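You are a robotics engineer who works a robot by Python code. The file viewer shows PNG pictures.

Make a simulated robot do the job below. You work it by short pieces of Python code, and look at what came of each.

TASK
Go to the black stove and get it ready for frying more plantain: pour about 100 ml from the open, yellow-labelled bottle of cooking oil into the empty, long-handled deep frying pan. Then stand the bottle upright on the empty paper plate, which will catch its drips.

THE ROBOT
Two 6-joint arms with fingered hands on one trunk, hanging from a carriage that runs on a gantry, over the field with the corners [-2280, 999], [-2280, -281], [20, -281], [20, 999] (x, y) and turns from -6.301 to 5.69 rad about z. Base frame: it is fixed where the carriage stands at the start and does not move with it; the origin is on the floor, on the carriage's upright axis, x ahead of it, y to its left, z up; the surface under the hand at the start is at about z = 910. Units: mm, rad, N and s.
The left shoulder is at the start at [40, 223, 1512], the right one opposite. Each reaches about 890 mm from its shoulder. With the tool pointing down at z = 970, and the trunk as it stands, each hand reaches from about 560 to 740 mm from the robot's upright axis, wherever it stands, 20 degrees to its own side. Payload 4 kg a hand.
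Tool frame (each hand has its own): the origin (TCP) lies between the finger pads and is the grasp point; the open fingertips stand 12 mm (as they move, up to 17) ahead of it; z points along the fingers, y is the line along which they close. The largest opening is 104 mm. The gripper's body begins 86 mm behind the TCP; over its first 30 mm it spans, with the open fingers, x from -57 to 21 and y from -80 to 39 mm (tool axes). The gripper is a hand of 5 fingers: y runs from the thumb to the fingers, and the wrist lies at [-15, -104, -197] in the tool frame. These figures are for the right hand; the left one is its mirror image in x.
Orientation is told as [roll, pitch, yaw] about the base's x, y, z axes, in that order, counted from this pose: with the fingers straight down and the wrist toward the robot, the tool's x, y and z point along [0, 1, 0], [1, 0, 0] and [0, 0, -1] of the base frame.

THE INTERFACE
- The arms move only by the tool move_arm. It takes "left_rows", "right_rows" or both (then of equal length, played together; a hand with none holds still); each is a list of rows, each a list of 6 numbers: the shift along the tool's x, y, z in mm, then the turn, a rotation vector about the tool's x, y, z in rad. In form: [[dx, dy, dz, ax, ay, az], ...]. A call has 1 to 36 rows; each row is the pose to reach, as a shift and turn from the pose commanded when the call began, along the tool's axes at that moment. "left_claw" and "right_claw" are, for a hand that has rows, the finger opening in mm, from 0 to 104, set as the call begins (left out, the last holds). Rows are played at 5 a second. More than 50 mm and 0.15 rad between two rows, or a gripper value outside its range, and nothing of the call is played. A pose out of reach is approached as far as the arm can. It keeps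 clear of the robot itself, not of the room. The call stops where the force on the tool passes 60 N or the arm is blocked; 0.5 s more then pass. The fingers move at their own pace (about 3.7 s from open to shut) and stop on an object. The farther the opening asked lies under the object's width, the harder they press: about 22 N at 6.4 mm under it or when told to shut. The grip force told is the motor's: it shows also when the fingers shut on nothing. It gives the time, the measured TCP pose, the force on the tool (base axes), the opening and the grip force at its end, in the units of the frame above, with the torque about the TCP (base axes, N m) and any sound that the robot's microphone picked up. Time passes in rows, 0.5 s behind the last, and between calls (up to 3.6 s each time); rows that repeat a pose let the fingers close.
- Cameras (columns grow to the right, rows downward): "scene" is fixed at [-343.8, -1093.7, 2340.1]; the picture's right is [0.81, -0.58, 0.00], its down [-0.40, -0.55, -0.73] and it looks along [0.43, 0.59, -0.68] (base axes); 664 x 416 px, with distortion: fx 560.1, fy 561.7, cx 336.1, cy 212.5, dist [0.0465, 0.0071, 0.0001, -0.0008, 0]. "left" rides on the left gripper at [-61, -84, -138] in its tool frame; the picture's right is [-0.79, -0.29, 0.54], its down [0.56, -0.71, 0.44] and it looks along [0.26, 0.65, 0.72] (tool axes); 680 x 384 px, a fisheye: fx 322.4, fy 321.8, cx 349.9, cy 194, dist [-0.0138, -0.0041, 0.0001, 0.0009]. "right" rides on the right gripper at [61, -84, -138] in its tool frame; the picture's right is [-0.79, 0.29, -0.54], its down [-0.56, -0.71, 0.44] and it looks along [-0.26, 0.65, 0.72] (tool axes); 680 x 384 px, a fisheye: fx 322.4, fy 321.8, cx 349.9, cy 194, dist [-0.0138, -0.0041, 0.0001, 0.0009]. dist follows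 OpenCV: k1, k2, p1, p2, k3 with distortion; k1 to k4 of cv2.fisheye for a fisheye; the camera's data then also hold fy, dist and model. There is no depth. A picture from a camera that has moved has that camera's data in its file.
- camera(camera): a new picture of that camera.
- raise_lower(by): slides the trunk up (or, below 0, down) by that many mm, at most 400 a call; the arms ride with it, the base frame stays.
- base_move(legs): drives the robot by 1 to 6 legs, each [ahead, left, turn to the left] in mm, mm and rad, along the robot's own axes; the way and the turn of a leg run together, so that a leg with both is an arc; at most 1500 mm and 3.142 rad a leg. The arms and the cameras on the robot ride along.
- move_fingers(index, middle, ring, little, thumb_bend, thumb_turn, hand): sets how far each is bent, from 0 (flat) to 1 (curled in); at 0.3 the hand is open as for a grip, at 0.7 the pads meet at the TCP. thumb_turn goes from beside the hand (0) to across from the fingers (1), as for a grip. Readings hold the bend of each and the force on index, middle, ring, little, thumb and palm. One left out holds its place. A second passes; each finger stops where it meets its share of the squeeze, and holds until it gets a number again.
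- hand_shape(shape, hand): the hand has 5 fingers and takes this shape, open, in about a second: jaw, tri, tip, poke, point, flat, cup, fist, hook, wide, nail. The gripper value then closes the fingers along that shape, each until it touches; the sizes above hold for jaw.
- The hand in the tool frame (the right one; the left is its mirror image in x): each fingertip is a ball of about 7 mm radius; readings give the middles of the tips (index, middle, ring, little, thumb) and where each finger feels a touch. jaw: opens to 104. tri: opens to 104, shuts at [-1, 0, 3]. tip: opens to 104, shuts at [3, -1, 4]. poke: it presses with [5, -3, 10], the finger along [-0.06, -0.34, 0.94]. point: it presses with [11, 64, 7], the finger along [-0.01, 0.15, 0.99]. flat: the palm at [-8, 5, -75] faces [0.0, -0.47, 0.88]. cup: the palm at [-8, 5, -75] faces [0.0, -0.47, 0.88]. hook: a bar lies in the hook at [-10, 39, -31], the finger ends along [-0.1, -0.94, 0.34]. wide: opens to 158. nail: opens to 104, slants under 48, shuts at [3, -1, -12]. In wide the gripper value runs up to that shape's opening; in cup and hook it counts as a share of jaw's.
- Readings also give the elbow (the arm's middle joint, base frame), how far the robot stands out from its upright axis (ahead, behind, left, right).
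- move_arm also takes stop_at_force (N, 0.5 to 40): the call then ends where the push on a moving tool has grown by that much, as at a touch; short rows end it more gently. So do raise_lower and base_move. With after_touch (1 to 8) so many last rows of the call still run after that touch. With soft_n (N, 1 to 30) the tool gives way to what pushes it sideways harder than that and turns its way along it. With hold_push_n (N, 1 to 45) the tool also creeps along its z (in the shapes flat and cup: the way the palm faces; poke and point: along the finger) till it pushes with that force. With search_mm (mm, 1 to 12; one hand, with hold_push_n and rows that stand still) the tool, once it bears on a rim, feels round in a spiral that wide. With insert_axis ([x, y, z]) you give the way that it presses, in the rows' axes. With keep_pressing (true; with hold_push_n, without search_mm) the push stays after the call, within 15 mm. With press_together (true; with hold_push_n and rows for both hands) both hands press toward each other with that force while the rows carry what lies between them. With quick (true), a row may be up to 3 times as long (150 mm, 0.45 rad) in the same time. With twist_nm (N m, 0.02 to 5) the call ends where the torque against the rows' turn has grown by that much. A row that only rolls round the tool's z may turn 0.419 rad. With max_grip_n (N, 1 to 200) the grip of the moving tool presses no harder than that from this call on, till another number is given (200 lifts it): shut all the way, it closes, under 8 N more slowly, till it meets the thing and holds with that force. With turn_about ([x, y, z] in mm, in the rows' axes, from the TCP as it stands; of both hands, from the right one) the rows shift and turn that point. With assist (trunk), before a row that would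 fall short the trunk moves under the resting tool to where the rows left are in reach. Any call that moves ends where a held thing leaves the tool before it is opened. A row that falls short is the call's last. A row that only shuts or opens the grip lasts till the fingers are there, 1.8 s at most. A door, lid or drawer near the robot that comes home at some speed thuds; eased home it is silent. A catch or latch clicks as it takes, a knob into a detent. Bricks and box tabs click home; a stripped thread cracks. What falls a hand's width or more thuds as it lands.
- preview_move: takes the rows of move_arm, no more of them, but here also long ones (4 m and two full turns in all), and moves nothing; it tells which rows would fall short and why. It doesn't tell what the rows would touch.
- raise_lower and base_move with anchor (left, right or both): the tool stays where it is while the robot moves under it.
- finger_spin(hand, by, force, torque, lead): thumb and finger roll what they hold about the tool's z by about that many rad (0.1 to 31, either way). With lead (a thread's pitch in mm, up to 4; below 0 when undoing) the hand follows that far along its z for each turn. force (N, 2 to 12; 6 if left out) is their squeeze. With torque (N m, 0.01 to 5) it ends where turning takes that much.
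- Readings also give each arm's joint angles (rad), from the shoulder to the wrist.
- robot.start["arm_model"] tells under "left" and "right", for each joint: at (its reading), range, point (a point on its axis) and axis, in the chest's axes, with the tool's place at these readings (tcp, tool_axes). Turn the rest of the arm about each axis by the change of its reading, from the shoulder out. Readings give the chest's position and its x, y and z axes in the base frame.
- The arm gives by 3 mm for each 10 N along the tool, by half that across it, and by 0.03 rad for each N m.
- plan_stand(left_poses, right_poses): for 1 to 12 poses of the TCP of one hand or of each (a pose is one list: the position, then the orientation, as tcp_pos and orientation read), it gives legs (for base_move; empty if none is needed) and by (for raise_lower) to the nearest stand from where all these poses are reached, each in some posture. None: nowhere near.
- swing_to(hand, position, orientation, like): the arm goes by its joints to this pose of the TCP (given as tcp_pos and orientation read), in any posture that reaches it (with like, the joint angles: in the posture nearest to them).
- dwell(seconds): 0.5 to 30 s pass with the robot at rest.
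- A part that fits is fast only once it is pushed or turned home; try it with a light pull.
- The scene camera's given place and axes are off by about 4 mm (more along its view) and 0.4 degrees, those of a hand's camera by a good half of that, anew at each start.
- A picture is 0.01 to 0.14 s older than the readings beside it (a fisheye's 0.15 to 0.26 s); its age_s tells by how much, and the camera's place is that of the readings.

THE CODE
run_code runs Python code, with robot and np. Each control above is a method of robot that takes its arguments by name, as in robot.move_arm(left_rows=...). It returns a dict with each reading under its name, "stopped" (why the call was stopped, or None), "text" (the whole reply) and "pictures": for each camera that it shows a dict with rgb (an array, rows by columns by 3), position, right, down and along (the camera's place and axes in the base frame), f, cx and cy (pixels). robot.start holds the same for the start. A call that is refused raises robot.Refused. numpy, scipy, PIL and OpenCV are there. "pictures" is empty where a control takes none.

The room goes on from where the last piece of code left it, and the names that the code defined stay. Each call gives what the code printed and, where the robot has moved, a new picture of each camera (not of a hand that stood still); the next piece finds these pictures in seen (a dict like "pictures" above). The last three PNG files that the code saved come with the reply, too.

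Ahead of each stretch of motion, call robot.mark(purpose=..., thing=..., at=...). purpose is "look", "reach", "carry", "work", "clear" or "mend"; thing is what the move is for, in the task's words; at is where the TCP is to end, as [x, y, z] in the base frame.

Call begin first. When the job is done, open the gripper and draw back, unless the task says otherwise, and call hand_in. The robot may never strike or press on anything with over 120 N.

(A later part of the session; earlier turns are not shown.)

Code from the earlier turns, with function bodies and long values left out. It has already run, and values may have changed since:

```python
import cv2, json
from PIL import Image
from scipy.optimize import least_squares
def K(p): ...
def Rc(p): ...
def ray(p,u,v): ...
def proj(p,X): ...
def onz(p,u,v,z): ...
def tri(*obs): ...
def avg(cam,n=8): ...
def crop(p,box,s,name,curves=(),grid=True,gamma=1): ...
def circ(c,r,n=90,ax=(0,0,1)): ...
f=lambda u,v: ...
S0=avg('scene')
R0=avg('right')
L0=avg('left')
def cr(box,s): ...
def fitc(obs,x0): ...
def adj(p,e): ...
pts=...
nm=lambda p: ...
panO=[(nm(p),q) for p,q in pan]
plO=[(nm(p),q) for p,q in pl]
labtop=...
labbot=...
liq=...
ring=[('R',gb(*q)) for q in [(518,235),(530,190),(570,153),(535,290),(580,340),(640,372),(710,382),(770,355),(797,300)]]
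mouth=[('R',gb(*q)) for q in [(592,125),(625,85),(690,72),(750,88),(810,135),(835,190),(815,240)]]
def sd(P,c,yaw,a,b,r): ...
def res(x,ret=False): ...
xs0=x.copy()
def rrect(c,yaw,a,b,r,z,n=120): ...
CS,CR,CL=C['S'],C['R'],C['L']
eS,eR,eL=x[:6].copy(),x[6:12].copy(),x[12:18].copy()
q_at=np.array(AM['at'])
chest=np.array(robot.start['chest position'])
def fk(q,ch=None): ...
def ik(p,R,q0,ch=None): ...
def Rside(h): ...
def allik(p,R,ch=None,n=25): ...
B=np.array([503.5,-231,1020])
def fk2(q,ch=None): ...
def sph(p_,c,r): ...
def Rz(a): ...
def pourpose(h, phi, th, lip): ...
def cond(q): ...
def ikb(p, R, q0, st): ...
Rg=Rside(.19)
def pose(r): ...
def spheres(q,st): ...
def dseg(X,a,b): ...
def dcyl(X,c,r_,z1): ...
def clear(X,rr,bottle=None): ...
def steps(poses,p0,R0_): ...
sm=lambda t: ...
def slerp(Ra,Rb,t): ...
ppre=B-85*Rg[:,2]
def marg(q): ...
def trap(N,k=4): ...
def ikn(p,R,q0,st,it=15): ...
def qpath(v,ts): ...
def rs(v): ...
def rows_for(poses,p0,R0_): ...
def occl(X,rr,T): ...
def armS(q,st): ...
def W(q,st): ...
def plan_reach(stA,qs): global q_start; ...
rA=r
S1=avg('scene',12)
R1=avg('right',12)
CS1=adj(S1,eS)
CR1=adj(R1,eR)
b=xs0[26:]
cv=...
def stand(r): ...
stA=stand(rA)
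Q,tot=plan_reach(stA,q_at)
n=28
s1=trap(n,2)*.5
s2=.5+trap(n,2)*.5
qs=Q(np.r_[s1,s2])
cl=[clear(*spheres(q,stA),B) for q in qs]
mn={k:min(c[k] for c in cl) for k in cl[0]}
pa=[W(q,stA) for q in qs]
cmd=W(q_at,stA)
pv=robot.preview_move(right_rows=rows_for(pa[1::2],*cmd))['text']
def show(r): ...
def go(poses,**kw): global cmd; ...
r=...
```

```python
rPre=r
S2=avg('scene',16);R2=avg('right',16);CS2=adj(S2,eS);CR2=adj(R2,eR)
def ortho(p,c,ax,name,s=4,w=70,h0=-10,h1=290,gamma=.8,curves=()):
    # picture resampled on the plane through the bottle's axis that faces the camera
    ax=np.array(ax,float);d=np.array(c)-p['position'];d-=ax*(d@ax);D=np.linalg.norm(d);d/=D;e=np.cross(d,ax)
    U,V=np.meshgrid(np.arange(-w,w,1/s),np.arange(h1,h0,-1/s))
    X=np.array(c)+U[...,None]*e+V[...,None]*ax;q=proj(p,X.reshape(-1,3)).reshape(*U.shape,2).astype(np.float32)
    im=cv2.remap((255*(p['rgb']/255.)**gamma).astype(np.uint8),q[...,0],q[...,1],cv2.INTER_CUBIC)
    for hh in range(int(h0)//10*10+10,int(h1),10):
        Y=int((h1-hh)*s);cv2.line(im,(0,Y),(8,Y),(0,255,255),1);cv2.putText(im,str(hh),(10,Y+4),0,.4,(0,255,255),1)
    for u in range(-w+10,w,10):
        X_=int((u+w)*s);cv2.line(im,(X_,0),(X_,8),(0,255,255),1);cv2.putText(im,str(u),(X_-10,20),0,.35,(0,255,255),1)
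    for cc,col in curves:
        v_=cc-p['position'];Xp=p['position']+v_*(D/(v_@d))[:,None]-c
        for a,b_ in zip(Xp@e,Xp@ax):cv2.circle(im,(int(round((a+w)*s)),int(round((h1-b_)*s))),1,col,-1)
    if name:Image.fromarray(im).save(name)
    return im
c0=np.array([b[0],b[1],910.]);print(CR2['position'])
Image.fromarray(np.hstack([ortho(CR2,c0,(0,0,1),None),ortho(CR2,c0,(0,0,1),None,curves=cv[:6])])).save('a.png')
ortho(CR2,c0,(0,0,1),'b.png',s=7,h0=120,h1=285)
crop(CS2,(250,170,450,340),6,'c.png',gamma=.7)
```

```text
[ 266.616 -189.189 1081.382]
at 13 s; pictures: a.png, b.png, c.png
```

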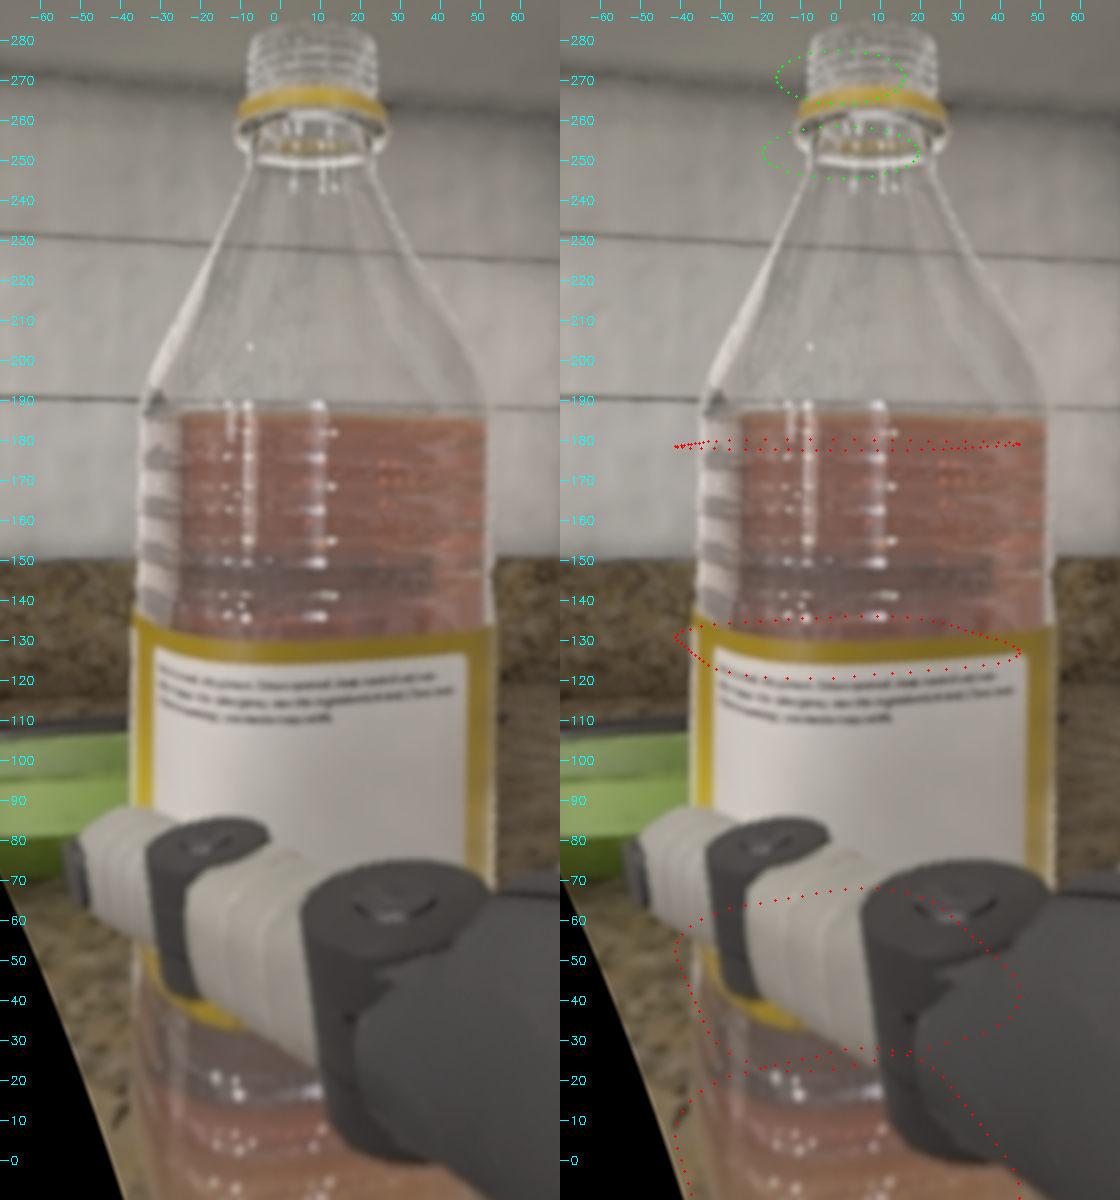

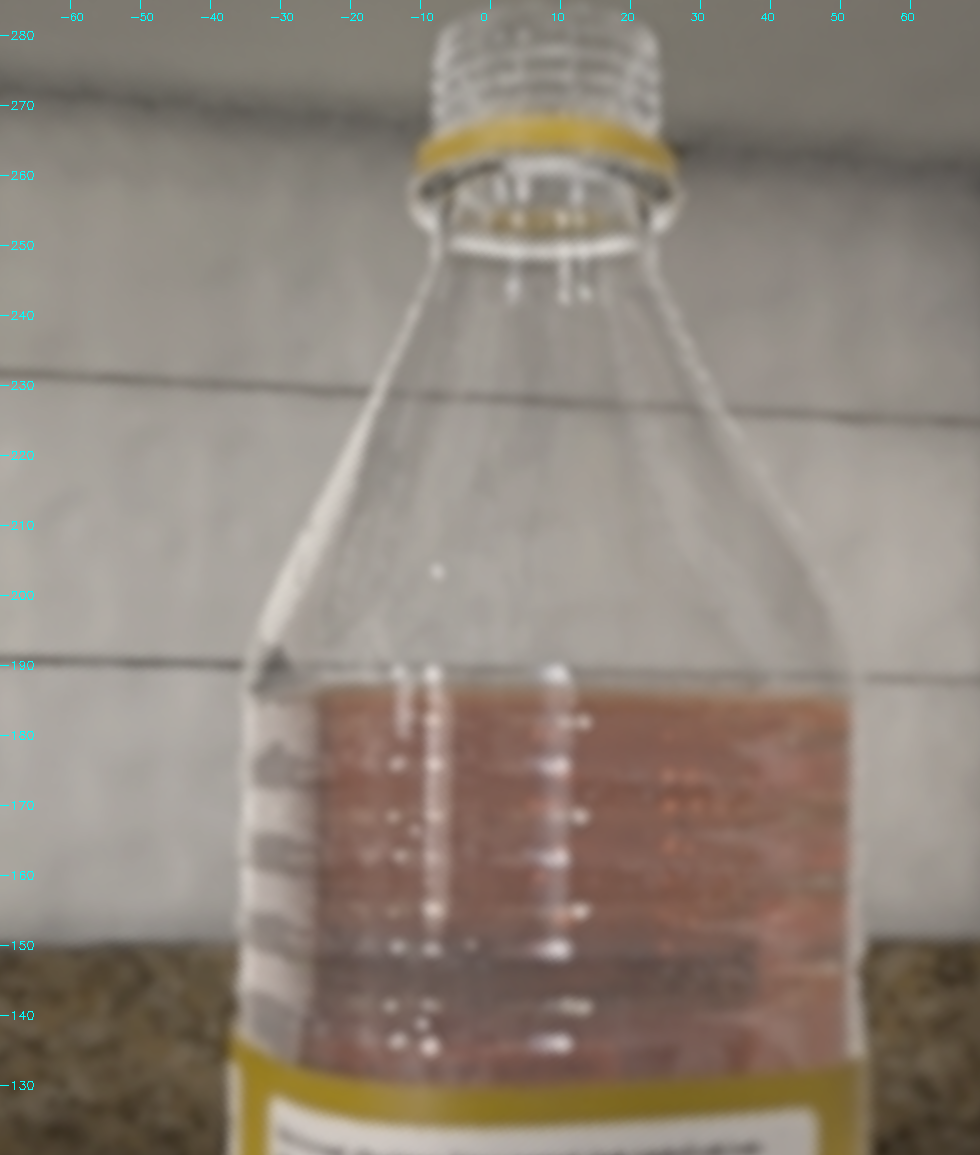

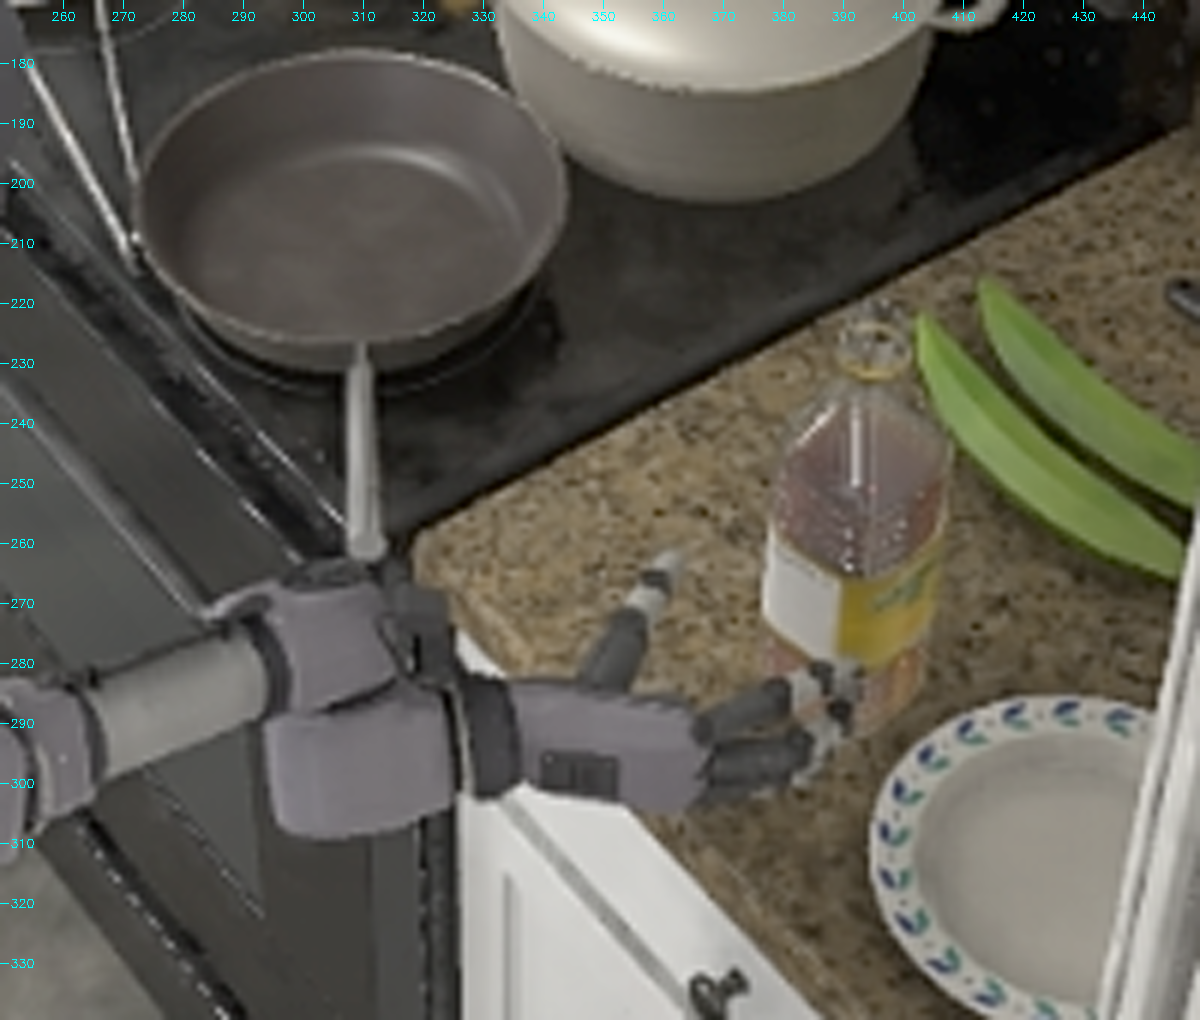

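```python
def o2p(p,c,ax,u,h):
    ax=np.array(ax,float);d=np.array(c)-p['position'];d-=ax*(d@ax);d/=np.linalg.norm(d);e=np.cross(d,ax);return tuple(proj(p,c+u*e+h*ax)[0])
oa=lambda X,Y:o2p(CR2,c0,(0,0,1),X/4-70,290-Y/4)
ob=lambda X,Y:o2p(CR2,c0,(0,0,1),X/7-70,285-Y/7)
g1=cr((370,212),11);g1r=lambda X,Y:g1(X-550,Y);gR1=cr((0,0),3);gR1c=cr((250,160),7);g2=cr((250,170),6)
pts2=[o[:] for o in pts]
pts2[0].append(('R1',gR1(836,303)));pts2[1].append(('R1',gR1(796,345)));pts2[2].append(('R1',gR1(966,312)));pts2[3].append(('R1',gR1(735,1053)));pts2[7].append(('R1',gR1(352,44)))
pts2=pts2[:5]+[[('S',g2(367,550)),('R',f(100,712)),('R1',gR1(304,848))]]+pts2[7:]
pan2=panO+[('R1',gR1(*q)) for q in [(70,193),(140,130),(280,92),(380,118),(445,180),(462,250),(425,345),(340,420),(200,470),(100,455),(40,405)]]+[('S',g2(*q)) for q in[(136,200),(567,205),(150,260)]]
pl2=plO+[('R1',gR1(*q)) for q in [(941,900),(955,835),(990,792),(1050,1115),(1120,1132),(1200,1100),(1245,1035),(1258,960)]]
lt2=labtop+[('S',g1r(*q)) for q in [(650,512),(690,555),(750,590),(810,600),(880,570),(940,528)]]+[('R1',gR1c(*q)) for q in [(265,470),(260,540),(285,610),(350,670),(450,730),(540,765)]]+[('R2',oa(*q)) for q in [(160,625),(220,637),(300,638),(400,633),(470,628)]]
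lb2=labbot+[('S',g1r(*q)) for q in [(632,695),(680,740),(740,775),(800,782),(860,757),(915,715)]]+[('R1',gR1c(*q)) for q in [(98,660),(115,745),(180,800),(270,845),(350,862),(440,845)]]+[('R2',oa(*q)) for q in [(155,990),(200,1020),(240,1030)]]
ring2=ring+[('R1',gR1c(*q)) for q in [(795,130),(787,185),(805,250),(860,312),(920,342)]]+[('S',g1r(*q)) for q in [(760,185),(785,225),(830,238),(880,220),(900,180),(830,130)]]+[('R2',ob(*q)) for q in [(415,170),(679,175),(548,133),(470,142),(630,146)]]
mouth2=mouth+[('R2',oa(*q)) for q in [(249,45),(378,48),(312,22),(280,26),(350,28)]]
liq2=liq+[('R1',gR1c(*q)) for q in [(460,230),(415,330),(392,420),(415,505),(490,575),(600,640),(690,668),(540,178)]]
sil=[('R2',oa(*q)) for q in [(133,625),(131,700),(130,790),(496,630),(496,750),(496,870)]]
pT,RT=pose(rPre);tips=np.array(rPre['right_fingertips'])@RT.T+pT
def res2(x,ret=False):
    e=x[39:].reshape(3,6)
    C={'S':adj(S0,x[:6]),'R':adj(R0,x[6:12]+e[0]),'L':adj(L0,x[12:18]),'R1':adj(R1,x[6:12]+e[1]),'R2':adj(R2,x[6:12]+e[2])}
    r=list(x[:3]/[3,3,8])+list(x[3:6]/.006)+list(x[6:9]/2.3)+list(x[9:12]/.004)+list(x[12:15]/2.3)+list(x[15:18]/.004)+list((e/[.8,.8,.8,.002,.002,.002]).ravel())
    Xs=[]
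    for o in pts2:
        X,_=tri(*[(C[c],*q) for c,q in o]);Xs.append(X)
        for c,q in o:r+=list((proj(C[c],X)[0]-q)/.8)
    r.append((Xs[-1][2]-914)/8)
    for O,c in((pan2,x[18:22]),(pl2,x[22:26])):
        r+=[(np.hypot(*(onz(C[k],*q,c[2])[:2]-c[:2]))-c[3])/1.5 for k,q in O]
    b=x[26:39]
    def curve(O,Xc,sg):
        out=[];cache={}
        for k,q in O:
            if k not in cache:cache[k]=proj(C[k],Xc)
            a=cache[k];d=np.roll(a,-1,0)-a;t=np.clip(((q-a)*d).sum(1)/(d*d).sum(1),0,1);w=q-a-t[:,None]*d;i=np.argmin((w*w).sum(1))
            out.append(np.hypot(*w[i])*np.sign(d[i,0]*w[i,1]-d[i,1]*w[i,0])/sg)
        return out
    for O,z,dl in((lt2,b[6],0),(lb2,b[7],0),(liq2,b[8],2.5)): r+=curve(O,rr2(b[:2],b[2],b[3]-dl,b[4]-dl,b[5]-dl,z),.7 if dl==0 else 1.2)
    r+=curve(ring2,circ([*b[:2],b[9]],b[10],40),.8)+curve(mouth2,circ([*b[:2],b[11]],b[12],40),.8)
    Xc=rr2(b[:2],*b[2:6],0)[:,:2]
    for k,q in sil:
        d=ray(C[k],*q)[:2];d/=np.linalg.norm(d);w=(Xc-C[k]['position'][:2])@[-d[1],d[0]];r.append((w.max() if abs(w.max())<abs(w.min()) else w.min())/.6)
    d=ray(C['R2'],*ob(500,687));r.append((C['R2']['position'][2]+d[2]*198-b[8])/.7)
    r+=list((proj(C['S'],tips[4])[0]-g2(668,560))/.8)
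    if ret:return C,Xs
    return np.array(r)
def rr2(c,yaw,a,b,r,z,n=10):
    o=[]
    for i,(sx,sy) in enumerate([(1,1),(-1,1),(-1,-1),(1,-1)]):
        t=np.linspace(0,np.pi/2,n)+i*np.pi/2;o.append(np.c_[sx*(a-r)+r*np.cos(t),sy*(b-r)+r*np.sin(t),0*t])
    return np.vstack(o)@Rz(yaw).T+[c[0],c[1],z]
s=least_squares(res2,np.r_[xs0,np.zeros(18)],x_scale='jac',max_nfev=30,loss='soft_l1');xs1=x=s.x
print(s.cost,len(s.fun));print(x[:18].reshape(3,6));print(x[39:].reshape(3,6));print('pan',x[18:22],'plate',x[22:26]);print('bottle',x[26:39]);print(np.sqrt(np.diag(np.linalg.inv(s.jac.T@s.jac)))[26:39],s.fun[-9:])
C,Xs=res2(x,True);print(np.array(Xs));b=x[26:39]
cv=[(rrect(b[:2],*b[2:6],z,60),(255,0,0)) for z in(914,b[6],b[7],b[8])]+[(circ([*b[:2],b[9]],b[10],30),(0,255,0)),(circ([*b[:2],b[11]],b[12],30),(0,255,0))]
crop(C['R2'],(90,110,440,384),4,'a.png',cv+[(sph(C['R2'],t,7),(0,255,255)) for t in tips],gamma=.8)
crop(C['S'],(340,210,420,305),11,'b.png',cv+[(sph(C['S'],t,7),(0,255,255)) for t in tips],gamma=.7) if False else crop(adj(S2,x[:6]),(340,210,420,305),11,'b.png',cv+[(sph(C['S'],t,7),(0,255,255)) for t in tips],gamma=.7)
```

```text
67.43114963296856 285
[[ 0.285 -0.026  4.579  0.001 -0.002  0.004]
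 [ 1.134  5.771 -1.28   0.002 -0.002  0.002]
 [ 0.04  -0.321  0.796  0.005  0.004  0.005]]
[[-0.267 -0.209  0.002 -0.     0.001 -0.001]
 [ 0.437  0.349 -0.333  0.001 -0.002 -0.   ]
 [-0.008  0.143  0.174 -0.     0.     0.002]]
pan [464.08  192.112 974.935 130.903] plate [ 514.602 -410.956  925.476  111.563]
bottle [ 498.054 -234.       0.188   40.417   40.155   28.041 1045.045  966.004 1090.75  1162.517   19.301 1180.993   15.932]
[1.574 1.184 0.022 0.49  0.484 1.312 1.456 1.8   1.458 1.344 0.278 1.416 0.47 ] [ 0.216 -0.483 -0.753 -0.119  0.039  0.197 -0.361  0.606  0.002]
[[ 760.193  -55.528  927.189]
 [ 711.033  -56.574  923.295]
 [ 863.547 -119.74   912.252]
 [ 371.238 -288.347  779.948]
 [ 744.201  195.353 1098.627]
 [ 299.768  -67.369  993.883]
 [ 674.43   378.115  909.036]]
at 13 s; pictures: a.png, b.png
```

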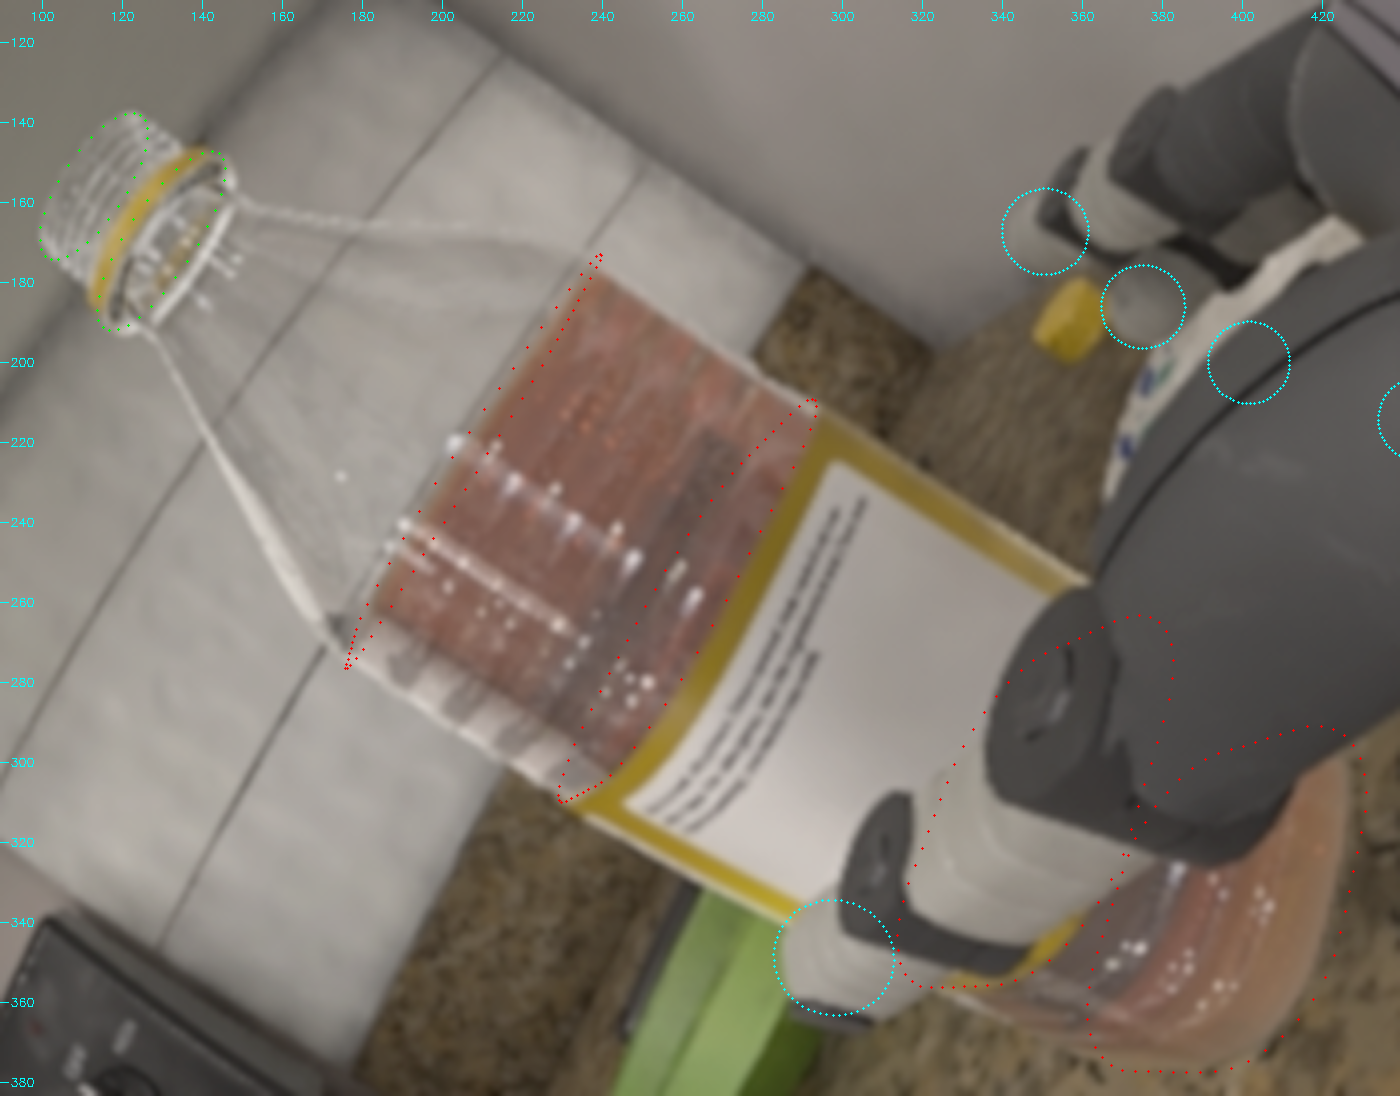

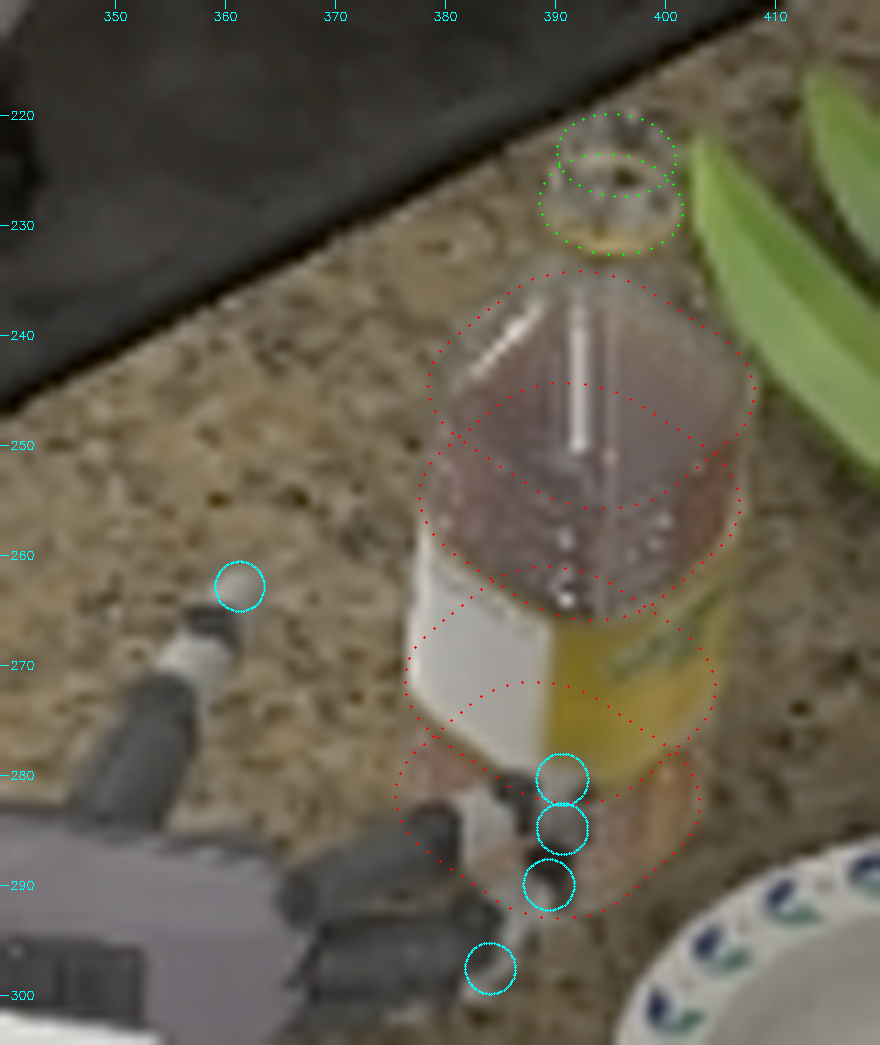

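```python
eS,eR,eL=x[:6].copy(),x[6:12]+x[51:57],x[12:18].copy();CS=C['S'];CR2=C['R2']
g3=cr((340,210),11)
for nme,q,z in [('thumb inner',(228,670),0),('thumb inner',(198,740),0),('thumb inner',(160,822),5),('palm edge',(200,835),22),('palm edge',(270,855),22),('idx base',(320,862),15),('idx prox',(420,803),15),('idx pip',(440,830),15),('idx mcp',(290,900),18)]:
    print(nme,RT.T@(onz(CS,*g3(*q),pT[2]+z)-pT))
c0=np.array([b[0],b[1],912.])
ortho(CR2,c0,(0,0,1),'b.png',s=7,h0=120,h1=285)
```

```text
thumb inner [  0.124 -40.253 -23.915]
thumb inner [  0.254 -29.312 -48.783]
thumb inner [  5.421 -14.689 -80.905]
palm edge [ 22.455   5.22  -87.446]
palm edge [ 22.414  23.408 -79.584]
idx base [ 15.352  31.168 -67.625]
idx prox [ 15.174  37.428 -33.358]
idx pip [ 15.192  47.446 -36.799]
idx mcp [ 18.442  35.375 -84.881]
at 13 s; pictures: b.png
```

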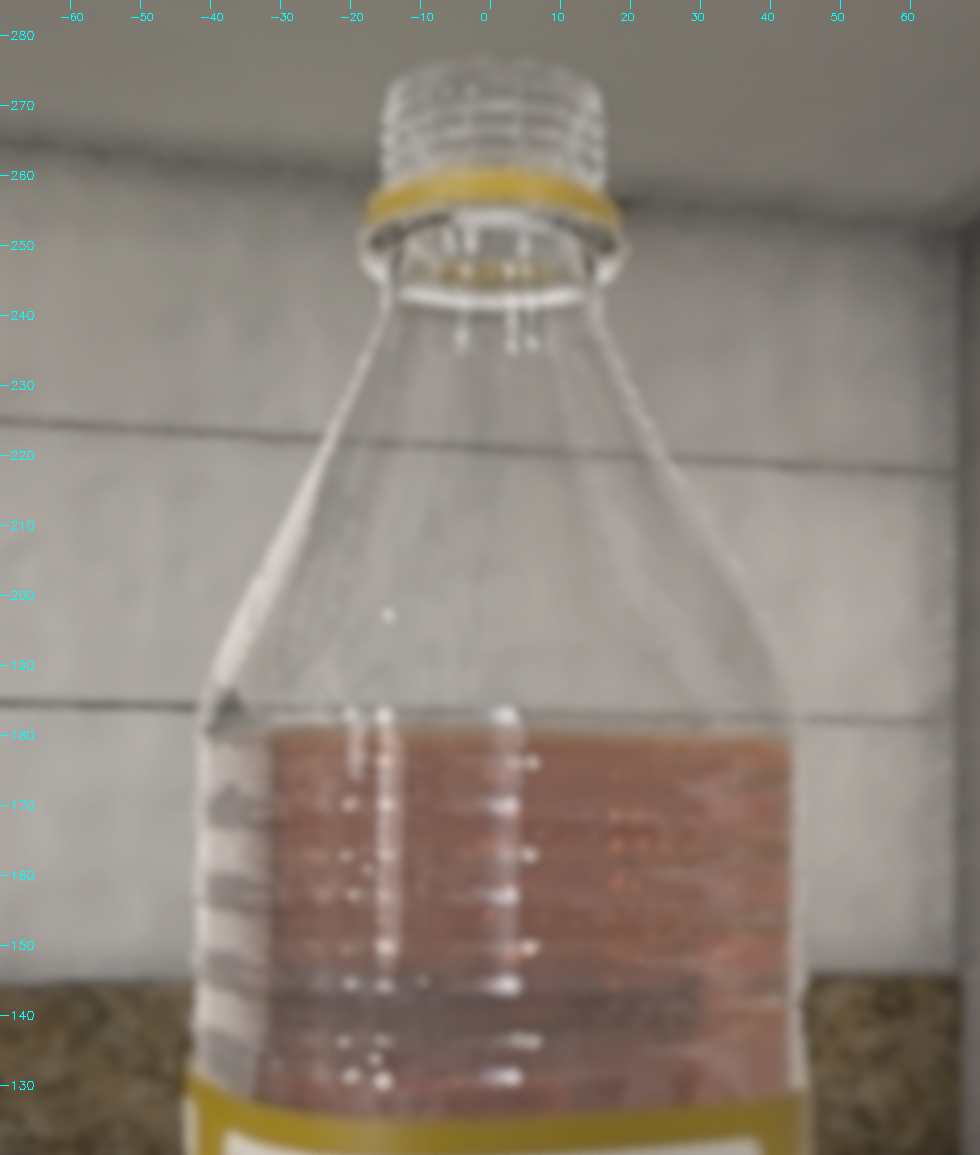

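```python
B=np.array([498.,-234,1022]);cmd=(pose(rPre)[0],Rg)
pg=B+9*Rg[:,2]
def line(pa_,pb_,n,k=3):
    return [(pa_[0]+(pb_[0]-pa_[0])*t,slerp(pa_[1],pb_[1],t)) for t in trap(n,k)]
robot.mark(purpose='reach',thing='yellow-labelled bottle of cooking oil',at=[float(a) for a in pg])
pth=[(cmd[0]+(pg-cmd[0])*t,Rg) for t in (.1,.3,.52,.72,.86,.95,1)]
r=go(pth);show(r)
if r['stopped'] is None and max(r['right_finger forces'])<2:
    r=go([cmd]*3,right_claw=0);show(r)
```

```text
stopped None t 15.2
  right_tcp_pos [505.0, -233.6, 1022.1]
  right_orientation [1.574, -0.002, -1.382]
  right_wrist_force [0.0, 0.4, -0.3]
  right_torque [0.01, 0.02, -0.01]
  right_gripper_width 103.8
  right_gripper_force 0.0
  right_shape jaw
  right_bend [0.3, 0.3, 0.3, 0.3, 0.3, 0.98]
  right_finger forces [0.0, 0.1, 0.0, 0.0, 0.0, 0.1]
  right_fingertips [[11.2, 58.4, 2.4], [-10.3, 59.2, 3.7], [-30.7, 59.5, -0.4], [-55.4, 55.0, -18.1], [-0.2, -58.7, 1.9]]
  right_joint angles [-0.15, 0.056, 0.0, 1.47, 1.236, 0.602, 0.463]
  right_elbow [11.7, -167.1, 1165.5]
  chest position [-30.6, 70.2, 1510.9]
stopped None t 17.4
  left_mean force [0.16, 0.01, 0.15]
  right_tcp_pos [505.0, -234.0, 1022.4]
  right_orientation [1.574, -0.002, -1.382]
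  right_wrist_force [0.8, -0.5, 0.8]
  right_mean force [0.13, -0.97, 0.34]
  right_torque [0.04, 0.01, -0.01]
  right_gripper_width 83.2
  right_gripper_force 21.6
  right_shape jaw
  right_bend [0.36, 0.45, 0.44, 0.41, 0.38, 0.99]
  right_finger forces [18.3, 6.2, 0.7, 0.5, 24.5, 0.0]
  right_fingertips [[10.2, 48.5, 5.7], [-9.4, 39.4, 4.8], [-29.8, 42.2, 0.3], [-53.7, 45.4, -13.4], [0.2, -45.1, 4.0]]
  right_touch [[9.4, 34.7, -27.7], [-9.6, 35.0, 2.7], [-30.4, 36.1, 0.4], [-52.3, 33.4, -30.0], [0.4, -39.4, -1.8]]
  right_joint angles [-0.152, 0.056, 0.0, 1.471, 1.241, 0.6, 0.461]
  right_elbow [11.8, -168.5, 1165.4]
  chest position [-30.5, 70.1, 1510.9]
at 17 s; pictures: scene, right
```

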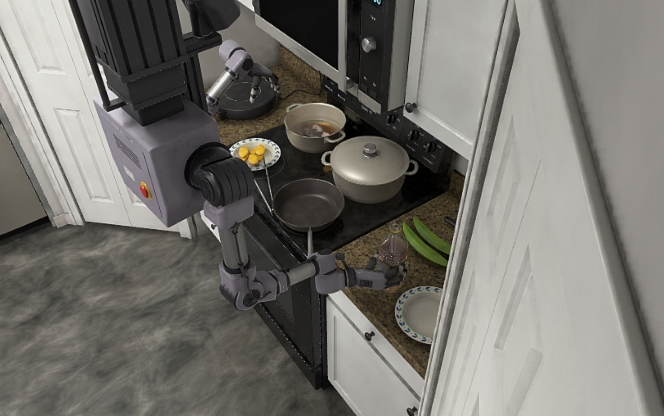

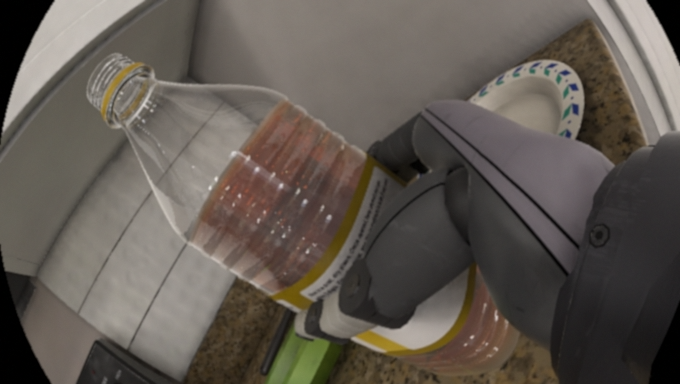

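```python
rG=r
R3=avg('right',12);CR3=adj(R3,eR);S3=avg('scene',8)
crop(CR3,(70,40,530,384),3,'a.png',cv,gamma=.8)
# interior model: half width and corner radius against height above the base
HH=np.array([2,8,16,178,186,200,220,238,243,269.]);HW=np.array([30,36.5,38.5,38.5,37.3,31.5,22.5,14.8,14,14]);CRr=np.array([24,26,26.5,26.5,26.5,25,20.5,14.8,14,14])
g=np.arange(-39,39.1,1.5);gz=np.arange(2.75,269,1.5);GX,GY,GZ=np.meshgrid(g,g,gz,indexing='ij')
J=np.random.default_rng(1).uniform(-.75,.75,(3,)+GX.shape);GX=GX+J[0];GY=GY+J[1];GZ=GZ+J[2]
hw=np.interp(GZ,HH,HW);cr_=np.interp(GZ,HH,CRr)
ins=np.hypot(np.maximum(abs(GX)-hw+cr_,0),np.maximum(abs(GY)-hw+cr_,0))<cr_
VOX=np.c_[GX[ins],GY[ins],GZ[ins]];dv=1.5**3/1000
V0=(VOX[:,2]<179).sum()*dv;print('total',len(VOX)*dv,'fill',V0,'ml/mm',((VOX[:,2]<170)&(VOX[:,2]>120)).sum()*dv/50)
for th in range(60,86,2):
    o=[]
    for ph in (0,.8):
        u=np.array([np.cos(ph),np.sin(ph),0]);t=np.radians(th);up=np.cos(t)*np.array([0,0,1])-np.sin(t)*u
        m=VOX@up<(14*u+[0,0,269])@up;o+=[round(V0-m.sum()*dv),round(VOX[m,2].mean())]
    print(th,o)
```

```text
total 1116.15975 fill 932.043375 ml/mm 5.3325675
60 [-159, 107, -158, 107]
62 [-151, 107, -149, 107]
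64 [-140, 106, -139, 106]
66 [-126, 105, -125, 105]
68 [-108, 103, -109, 103]
70 [-87, 102, -88, 102]
72 [-60, 100, -63, 100]
74 [-26, 98, -29, 99]
76 [19, 96, 15, 97]
78 [80, 95, 74, 95]
80 [160, 94, 150, 94]
82 [250, 95, 239, 94]
84 [342, 96, 337, 95]
at 17 s; pictures: a.png
```

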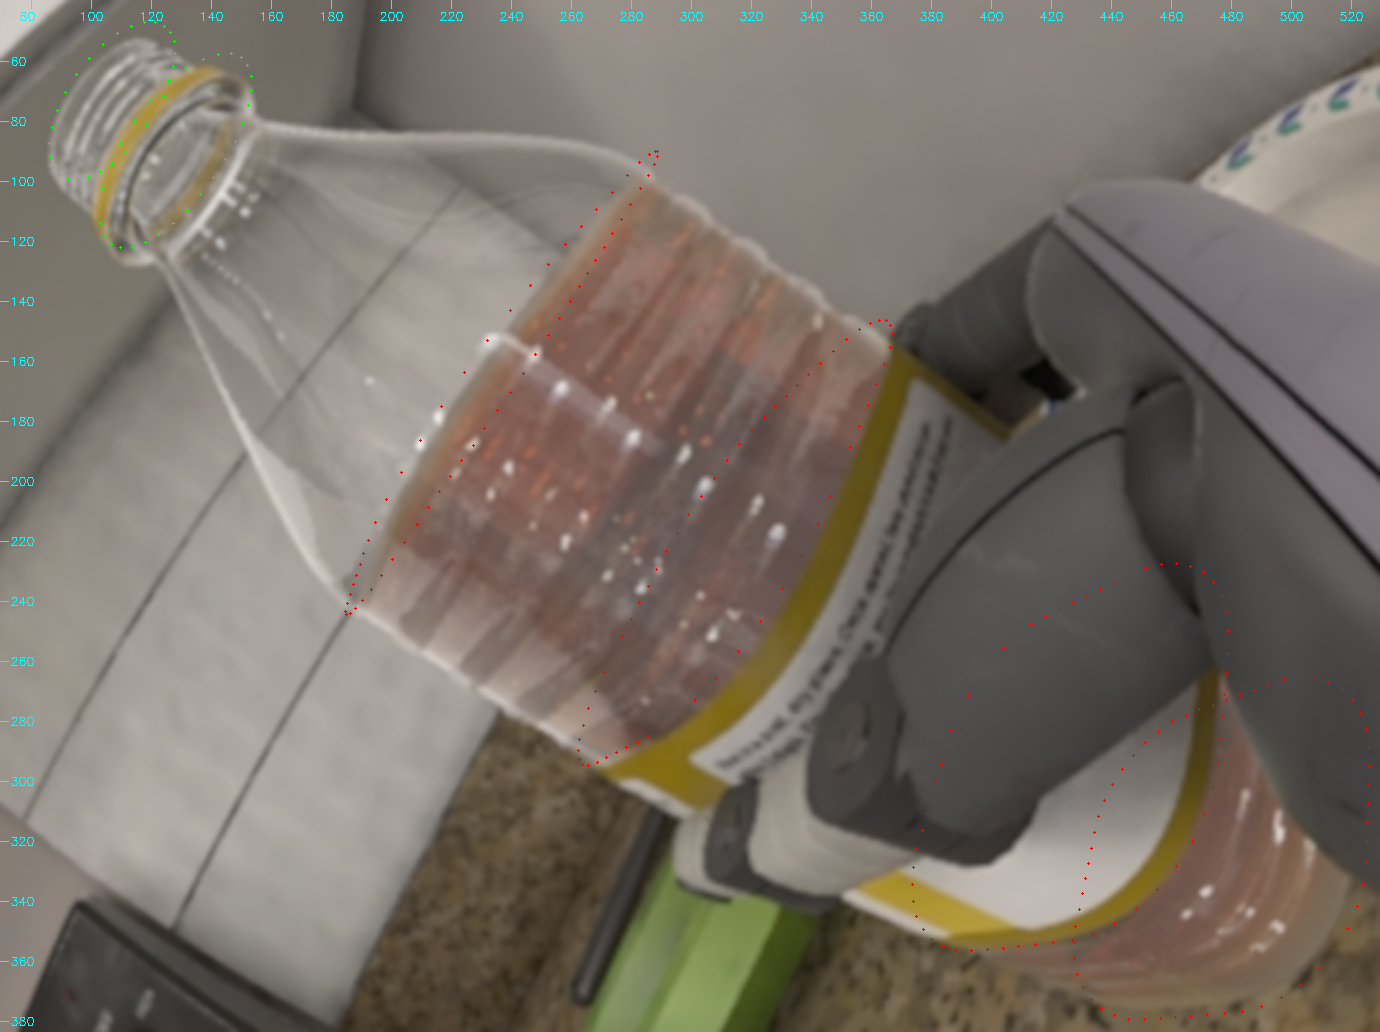

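```python
plift=np.array([432,-250,1122.]);ctrl=pg+[0,0,95]
pth=[((1-t)**2*pg+2*t*(1-t)*ctrl+t*t*plift,Rg) for t in trap(11,4)]
q=np.array(rG['right_joint angles'])
for p,R in pth[::2]:
    q,e=ikn(p,R,q,stA);print(q.round(2),round(cond(q),2),clear(*spheres(q,stA)))
pv=robot.preview_move(right_rows=rows_for(pth,*cmd))['text'];print(pv);assert 'every row' in pv
robot.mark(purpose='carry',thing='yellow-labelled bottle of cooking oil',at=[float(a) for a in plift])
r=go(pth);show(r)
if r['stopped'] is None:
    r=robot.dwell(seconds=2);print(r['text']);rL=r
```

```text
[-0.16  0.06  0.    1.51  1.3   0.59  0.4 ] 0.24 {'handle': 34, 'pan': 214, 'pot': 279, 'counter': 47, 'wall': 245, 'micro': 318}
[-0.2   0.09  0.    1.65  1.47  0.58  0.23] 0.25 {'handle': 38, 'pan': 227, 'pot': 280, 'counter': 74, 'wall': 244, 'micro': 294}
[-0.27  0.15  0.    1.81  1.67  0.59  0.06] 0.27 {'handle': 56, 'pan': 243, 'pot': 290, 'counter': 107, 'wall': 242, 'micro': 263}
[-0.35  0.2   0.    1.94  1.77  0.63 -0.02] 0.3 {'handle': 78, 'pan': 265, 'pot': 309, 'counter': 130, 'wall': 237, 'micro': 247}
[-0.43  0.23  0.    2.02  1.79  0.66 -0.02] 0.31 {'handle': 98, 'pan': 278, 'pot': 331, 'counter': 140, 'wall': 231, 'micro': 246}
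[-0.47  0.24  0.    2.05  1.78  0.67  0.  ] 0.31 {'handle': 107, 'pan': 282, 'pot': 342, 'counter': 142, 'wall': 227, 'micro': 250}
every row is in reach
right fingertips at the last pose, as now bent (base frame): [[445.0, -297.0, 1131.0], [441.0, -290.0, 1111.0], [439.0, -292.0, 1091.0], [425.0, -298.0, 1068.0], [425.0, -206.0, 1121.0]]
stopped None t 20.8
  right_tcp_pos [428.9, -250.5, 1121.7]
  right_orientation [1.573, -0.001, -1.381]
  right_wrist_force [0.2, 0.3, -8.6]
  right_torque [-0.02, -0.04, -0.03]
  right_gripper_width 81.8
  right_gripper_force 22.3
  right_shape jaw
  right_bend [0.36, 0.45, 0.44, 0.42, 0.39, 0.99]
  right_finger forces [15.3, 5.4, 0.0, 3.9, 24.2, 0.1]
  right_fingertips [[9.6, 47.2, 5.9], [-9.5, 38.9, 4.3], [-29.0, 41.2, 0.8], [-52.4, 43.5, -12.2], [0.4, -46.4, 3.2]]
  right_touch [[10.1, 33.4, -28.0], [-10.2, 33.9, 4.1], None, [-51.3, 33.0, -27.6], [0.0, -40.7, -2.6]]
  right_joint angles [-0.478, 0.246, 0.0, 2.051, 1.775, 0.67, 0.019]
  right_elbow [-86.4, -244.0, 1204.0]
  chest position [-31.2, 70.1, 1510.8]
time_s: 22.8
left_tcp_pos: [516.4, 552.4, 1225.8]
left_orientation: [0.001, 0.003, 0.102]
left_wrist_force: [-0.2, -0.1, 0.0]
left_mean force: [0.07, -0.07, 0.02]
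left_torque: [0.03, -0.04, -0.01]
left_gripper_width: 103.6
left_gripper_force: 0.1
left_shape: jaw
left_bend: [0.3, 0.3, 0.3, 0.3, 0.3, 0.98]
left_finger forces: [0.1, 0.0, 0.1, 0.0, 0.1, 0.0]
left_fingertips: [[-11.2, 57.8, 3.1], [10.9, 59.2, 4.6], [30.7, 59.2, 0.0], [55.8, 54.7, -17.6], [0.3, -59.4, 2.3]]
left_joint angles: [0.522, 0.473, 0.0, 1.688, 0.469, -1.552, 0.052]
left_elbow: [145.6, 471.1, 1262.3]
right_tcp_pos: [429.1, -250.7, 1122.1]
right_orientation: [1.573, -0.001, -1.381]
right_wrist_force: [0.6, -0.2, -8.9]
right_mean force: [0.0, 0.0, -8.6]
right_torque: [-0.02, -0.05, -0.04]
right_gripper_width: 81.7
right_gripper_force: 22.0
right_shape: jaw
right_bend: [0.36, 0.45, 0.43, 0.42, 0.39, 0.99]
right_finger forces: [14.2, 5.4, 0.0, 4.6, 23.9, 0.1]
right_fingertips: [[9.6, 47.2, 5.9], [-9.5, 38.9, 4.3], [-29.7, 41.8, 1.9], [-52.4, 43.5, -12.2], [0.4, -46.4, 3.2]]
right_touch: [[10.5, 34.0, -27.9], [-10.4, 35.8, 3.7], -, [-51.2, 33.5, -28.3], [-0.1, -40.9, -2.5]]
right_joint angles: [-0.478, 0.248, 0.0, 2.053, 1.777, 0.672, 0.017]
right_elbow: [-86.4, -244.0, 1204.0]
trunk travel left (down, up): [-685.0, 115.0]
robot x, y, heading: [-29.9, 68.3, 0.104]
stands out: [668.0, 150.0, 488.0, 438.0]
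chest position: [-31.2, 70.0, 1510.8]
chest axes: [[0.9949, 0.1009, -0.0004], [-0.1009, 0.9949, 0.0004], [0.0004, -0.0003, 1.0]]
at 23 s; pictures: scene, right
```

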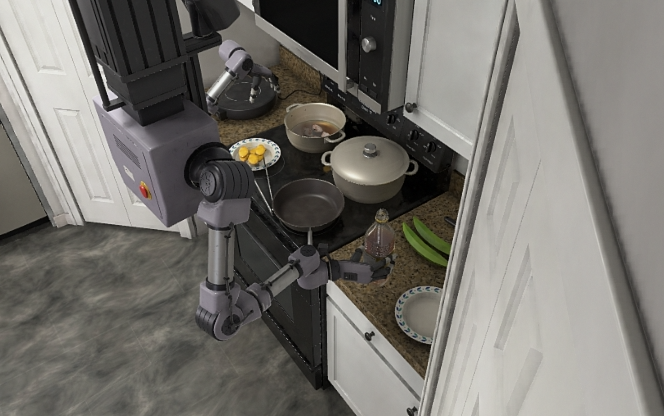

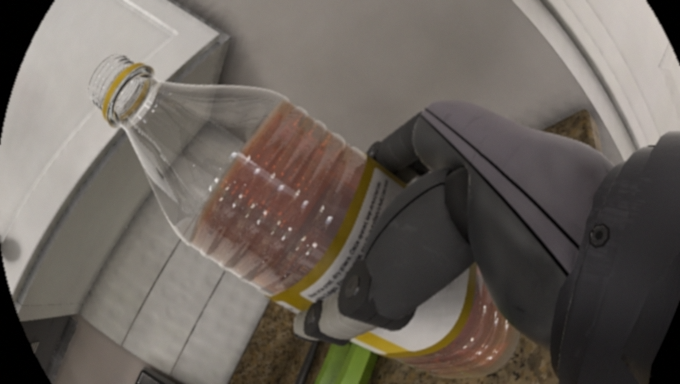

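```python
R4=avg('right',12);CR4=adj(R4,eR)
MOUTH=np.array([158.5,-3.5,-6.]);BASEt=np.array([-110.5,-3,-6.])
BP=np.vstack([rr2((0,0),0,w+2,w+2,c+1.9,h,5) for h,w,c in zip(np.r_[0,np.arange(10,270,10),269],np.interp(np.r_[0,np.arange(10,270,10),269],HH,HW),np.interp(np.r_[0,np.arange(10,270,10),269],HH,CRr))])
BPt=np.c_[BP[:,2],BP[:,0],BP[:,1]]+BASEt
def clear(X,rr,bottle=None):
    d=dict(handle=dseg(X,(397,82,972),(300,-68,997))-13,pan=dcyl(X,(464,192),132,977),pot=dcyl(X,(744,195),155,1065),
      counter=np.where(X[:,0]>370,X[:,2]-912,np.hypot(X[:,0]-370,X[:,2]-912)),wall=np.where(X[:,0]>280,X[:,1]+555,np.hypot(X[:,0]-280,np.maximum(X[:,1]+555,0))),
      micro=np.hypot(np.maximum(560-X[:,0],0),np.maximum(1365-X[:,2],0)))
    if bottle is not None:d['bottle']=np.minimum(dcyl(X,bottle,47,1130),dcyl(X,bottle,22,1182))
    return {k:int((v-rr).min()) for k,v in d.items()}
stB=(-50,60,.68,stA[3]);qL=np.array(rL['right_joint angles'])
for t in (.33,.66,1):
    st=np.array(stA)+(np.array(stB)-stA)*t;p,R=W(qL,st);print(p.round(),clear(*spheres(qL,st)),clear(BPt@R.T+p,0))
pU,RU=W(qL,stB);hU=np.arctan2(RU[1,2],RU[0,2]);PH=.85;LIP=np.array([466,165,1050.])
def tiltpath(pU,hU,th1,n,lip):
    p1,_=pourpose(hU,PH,th1,lip);o=[]
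    for t in trap(n,4):
        R=pourpose(hU,PH,th1*t,lip)[1];p=pU+(p1-pU)*t;p[2]=pU[2]+(p1[2]-pU[2])*t**1.5;o.append((p,R))
    return o
q=qL
for p,R in tiltpath(pU,hU,np.radians(72),14,LIP+[0,0,8])+[pourpose(hU,PH,np.radians(t),LIP) for t in (75,79,84)]:
    q,e=ikn(p,R,q,stB);print(p.round(),(p+R@MOUTH).round(),q.round(2),round(cond(q),2),list(clear(*spheres(q,stB)).values()),list(clear(BPt@R.T+p,0).values()))
```

```text
[ 476. -161. 1122.] {'handle': 76, 'pan': 210, 'pot': 258, 'counter': 143, 'wall': 312, 'micro': 231} {'handle': 138, 'pan': 184, 'pot': 249, 'counter': 98, 'wall': 350, 'micro': 113}
[ 503.  -63. 1122.] {'handle': 50, 'pan': 152, 'pot': 185, 'counter': 143, 'wall': 335, 'micro': 225} {'handle': 113, 'pan': 93, 'pot': 160, 'counter': 98, 'wall': 446, 'micro': 97}
[ 511.   44. 1122.] {'handle': 56, 'pan': 111, 'pot': 106, 'counter': 143, 'wall': 317, 'micro': 222} {'handle': 74, 'pan': 34, 'pot': 87, 'counter': 98, 'wall': 551, 'micro': 93}
[ 510.   43. 1121.] [ 503.   46. 1280.] [-0.48  0.25  0.    2.06  1.79  0.68 -0.02] 0.32 [57, 113, 109, 145, 314, 221] [74, 32, 89, 97, 548, 94]
[ 508.   42. 1120.] [ 501.   54. 1278.] [-0.49  0.26  0.    2.07  1.8   0.68 -0.08] 0.32 [59, 116, 113, 148, 311, 219] [75, 29, 92, 94, 541, 96]
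[ 506.   39. 1117.] [ 498.   65. 1273.] [-0.5   0.27  0.    2.08  1.82  0.69 -0.17] 0.33 [59, 119, 118, 151, 308, 218] [77, 27, 97, 90, 532, 102]
[ 504.   36. 1111.] [ 495.   79. 1263.] [-0.51  0.28  0.    2.08  1.83  0.7  -0.28] 0.33 [59, 111, 124, 152, 305, 216] [80, 30, 103, 83, 519, 111]
[ 501.   33. 1104.] [ 491.   93. 1250.] [-0.52  0.28  0.    2.09  1.83  0.7  -0.39] 0.33 [58, 99, 129, 151, 304, 217] [82, 35, 106, 77, 507, 124]
[ 498.   30. 1096.] [ 488.  107. 1234.] [-0.53  0.28  0.    2.08  1.83  0.7  -0.5 ] 0.33 [56, 86, 131, 150, 304, 219] [85, 43, 108, 71, 496, 138]
[ 495.   27. 1086.] [ 484.  119. 1215.] [-0.54  0.27  0.    2.08  1.82  0.7  -0.61] 0.33 [53, 73, 131, 138, 306, 223] [87, 49, 108, 65, 486, 156]
[ 493.   24. 1076.] [ 481.  130. 1194.] [-0.54  0.26  0.    2.07  1.8   0.7  -0.71] 0.33 [49, 59, 129, 123, 310, 228] [87, 51, 105, 60, 477, 176]
[ 490.   21. 1066.] [ 477.  140. 1170.] [-0.54  0.25  0.    2.05  1.78  0.7  -0.81] 0.32 [45, 45, 128, 109, 315, 235] [84, 49, 101, 56, 468, 198]
[ 487.   18. 1054.] [ 474.  148. 1145.] [-0.54  0.23  0.    2.03  1.75  0.69 -0.9 ] 0.32 [40, 33, 127, 94, 322, 243] [79, 44, 98, 50, 461, 222]
[ 484.   15. 1042.] [ 471.  154. 1117.] [-0.54  0.2   0.    2.01  1.72  0.68 -0.99] 0.31 [32, 26, 126, 79, 330, 252] [70, 34, 97, 45, 455, 248]
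[ 482.   13. 1032.] [ 469.  158. 1095.] [-0.53  0.18  0.    1.98  1.69  0.68 -1.06] 0.31 [26, 25, 126, 68, 336, 261] [61, 25, 99, 42, 451, 269]
[ 481.   11. 1025.] [ 467.  160. 1080.] [-0.53  0.17  0.    1.97  1.66  0.67 -1.1 ] 0.3 [21, 27, 126, 60, 341, 267] [53, 18, 100, 40, 449, 284]
[ 480.   11. 1022.] [ 466.  160. 1072.] [-0.53  0.16  0.    1.96  1.65  0.67 -1.12] 0.3 [18, 29, 126, 56, 343, 270] [49, 15, 101, 39, 448, 289]
[ 480.    9. 1022.] [ 466.  161. 1064.] [-0.53  0.17  0.    1.96  1.66  0.68 -1.18] 0.3 [20, 33, 126, 56, 343, 269] [47, 13, 101, 43, 447, 292]
[ 480.    7. 1033.] [ 466.  162. 1065.] [-0.54  0.18  0.    2.01  1.72  0.69 -1.31] 0.32 [32, 39, 126, 66, 337, 258] [53, 21, 101, 60, 446, 285]
[ 480.    6. 1047.] [ 466.  163. 1065.] [-0.55  0.2   0.    2.07  1.79  0.72 -1.46] 0.33 [48, 48, 126, 79, 331, 245] [59, 31, 101, 82, 447, 277]
at 23 s; pictures: none, as the robot has not moved
```

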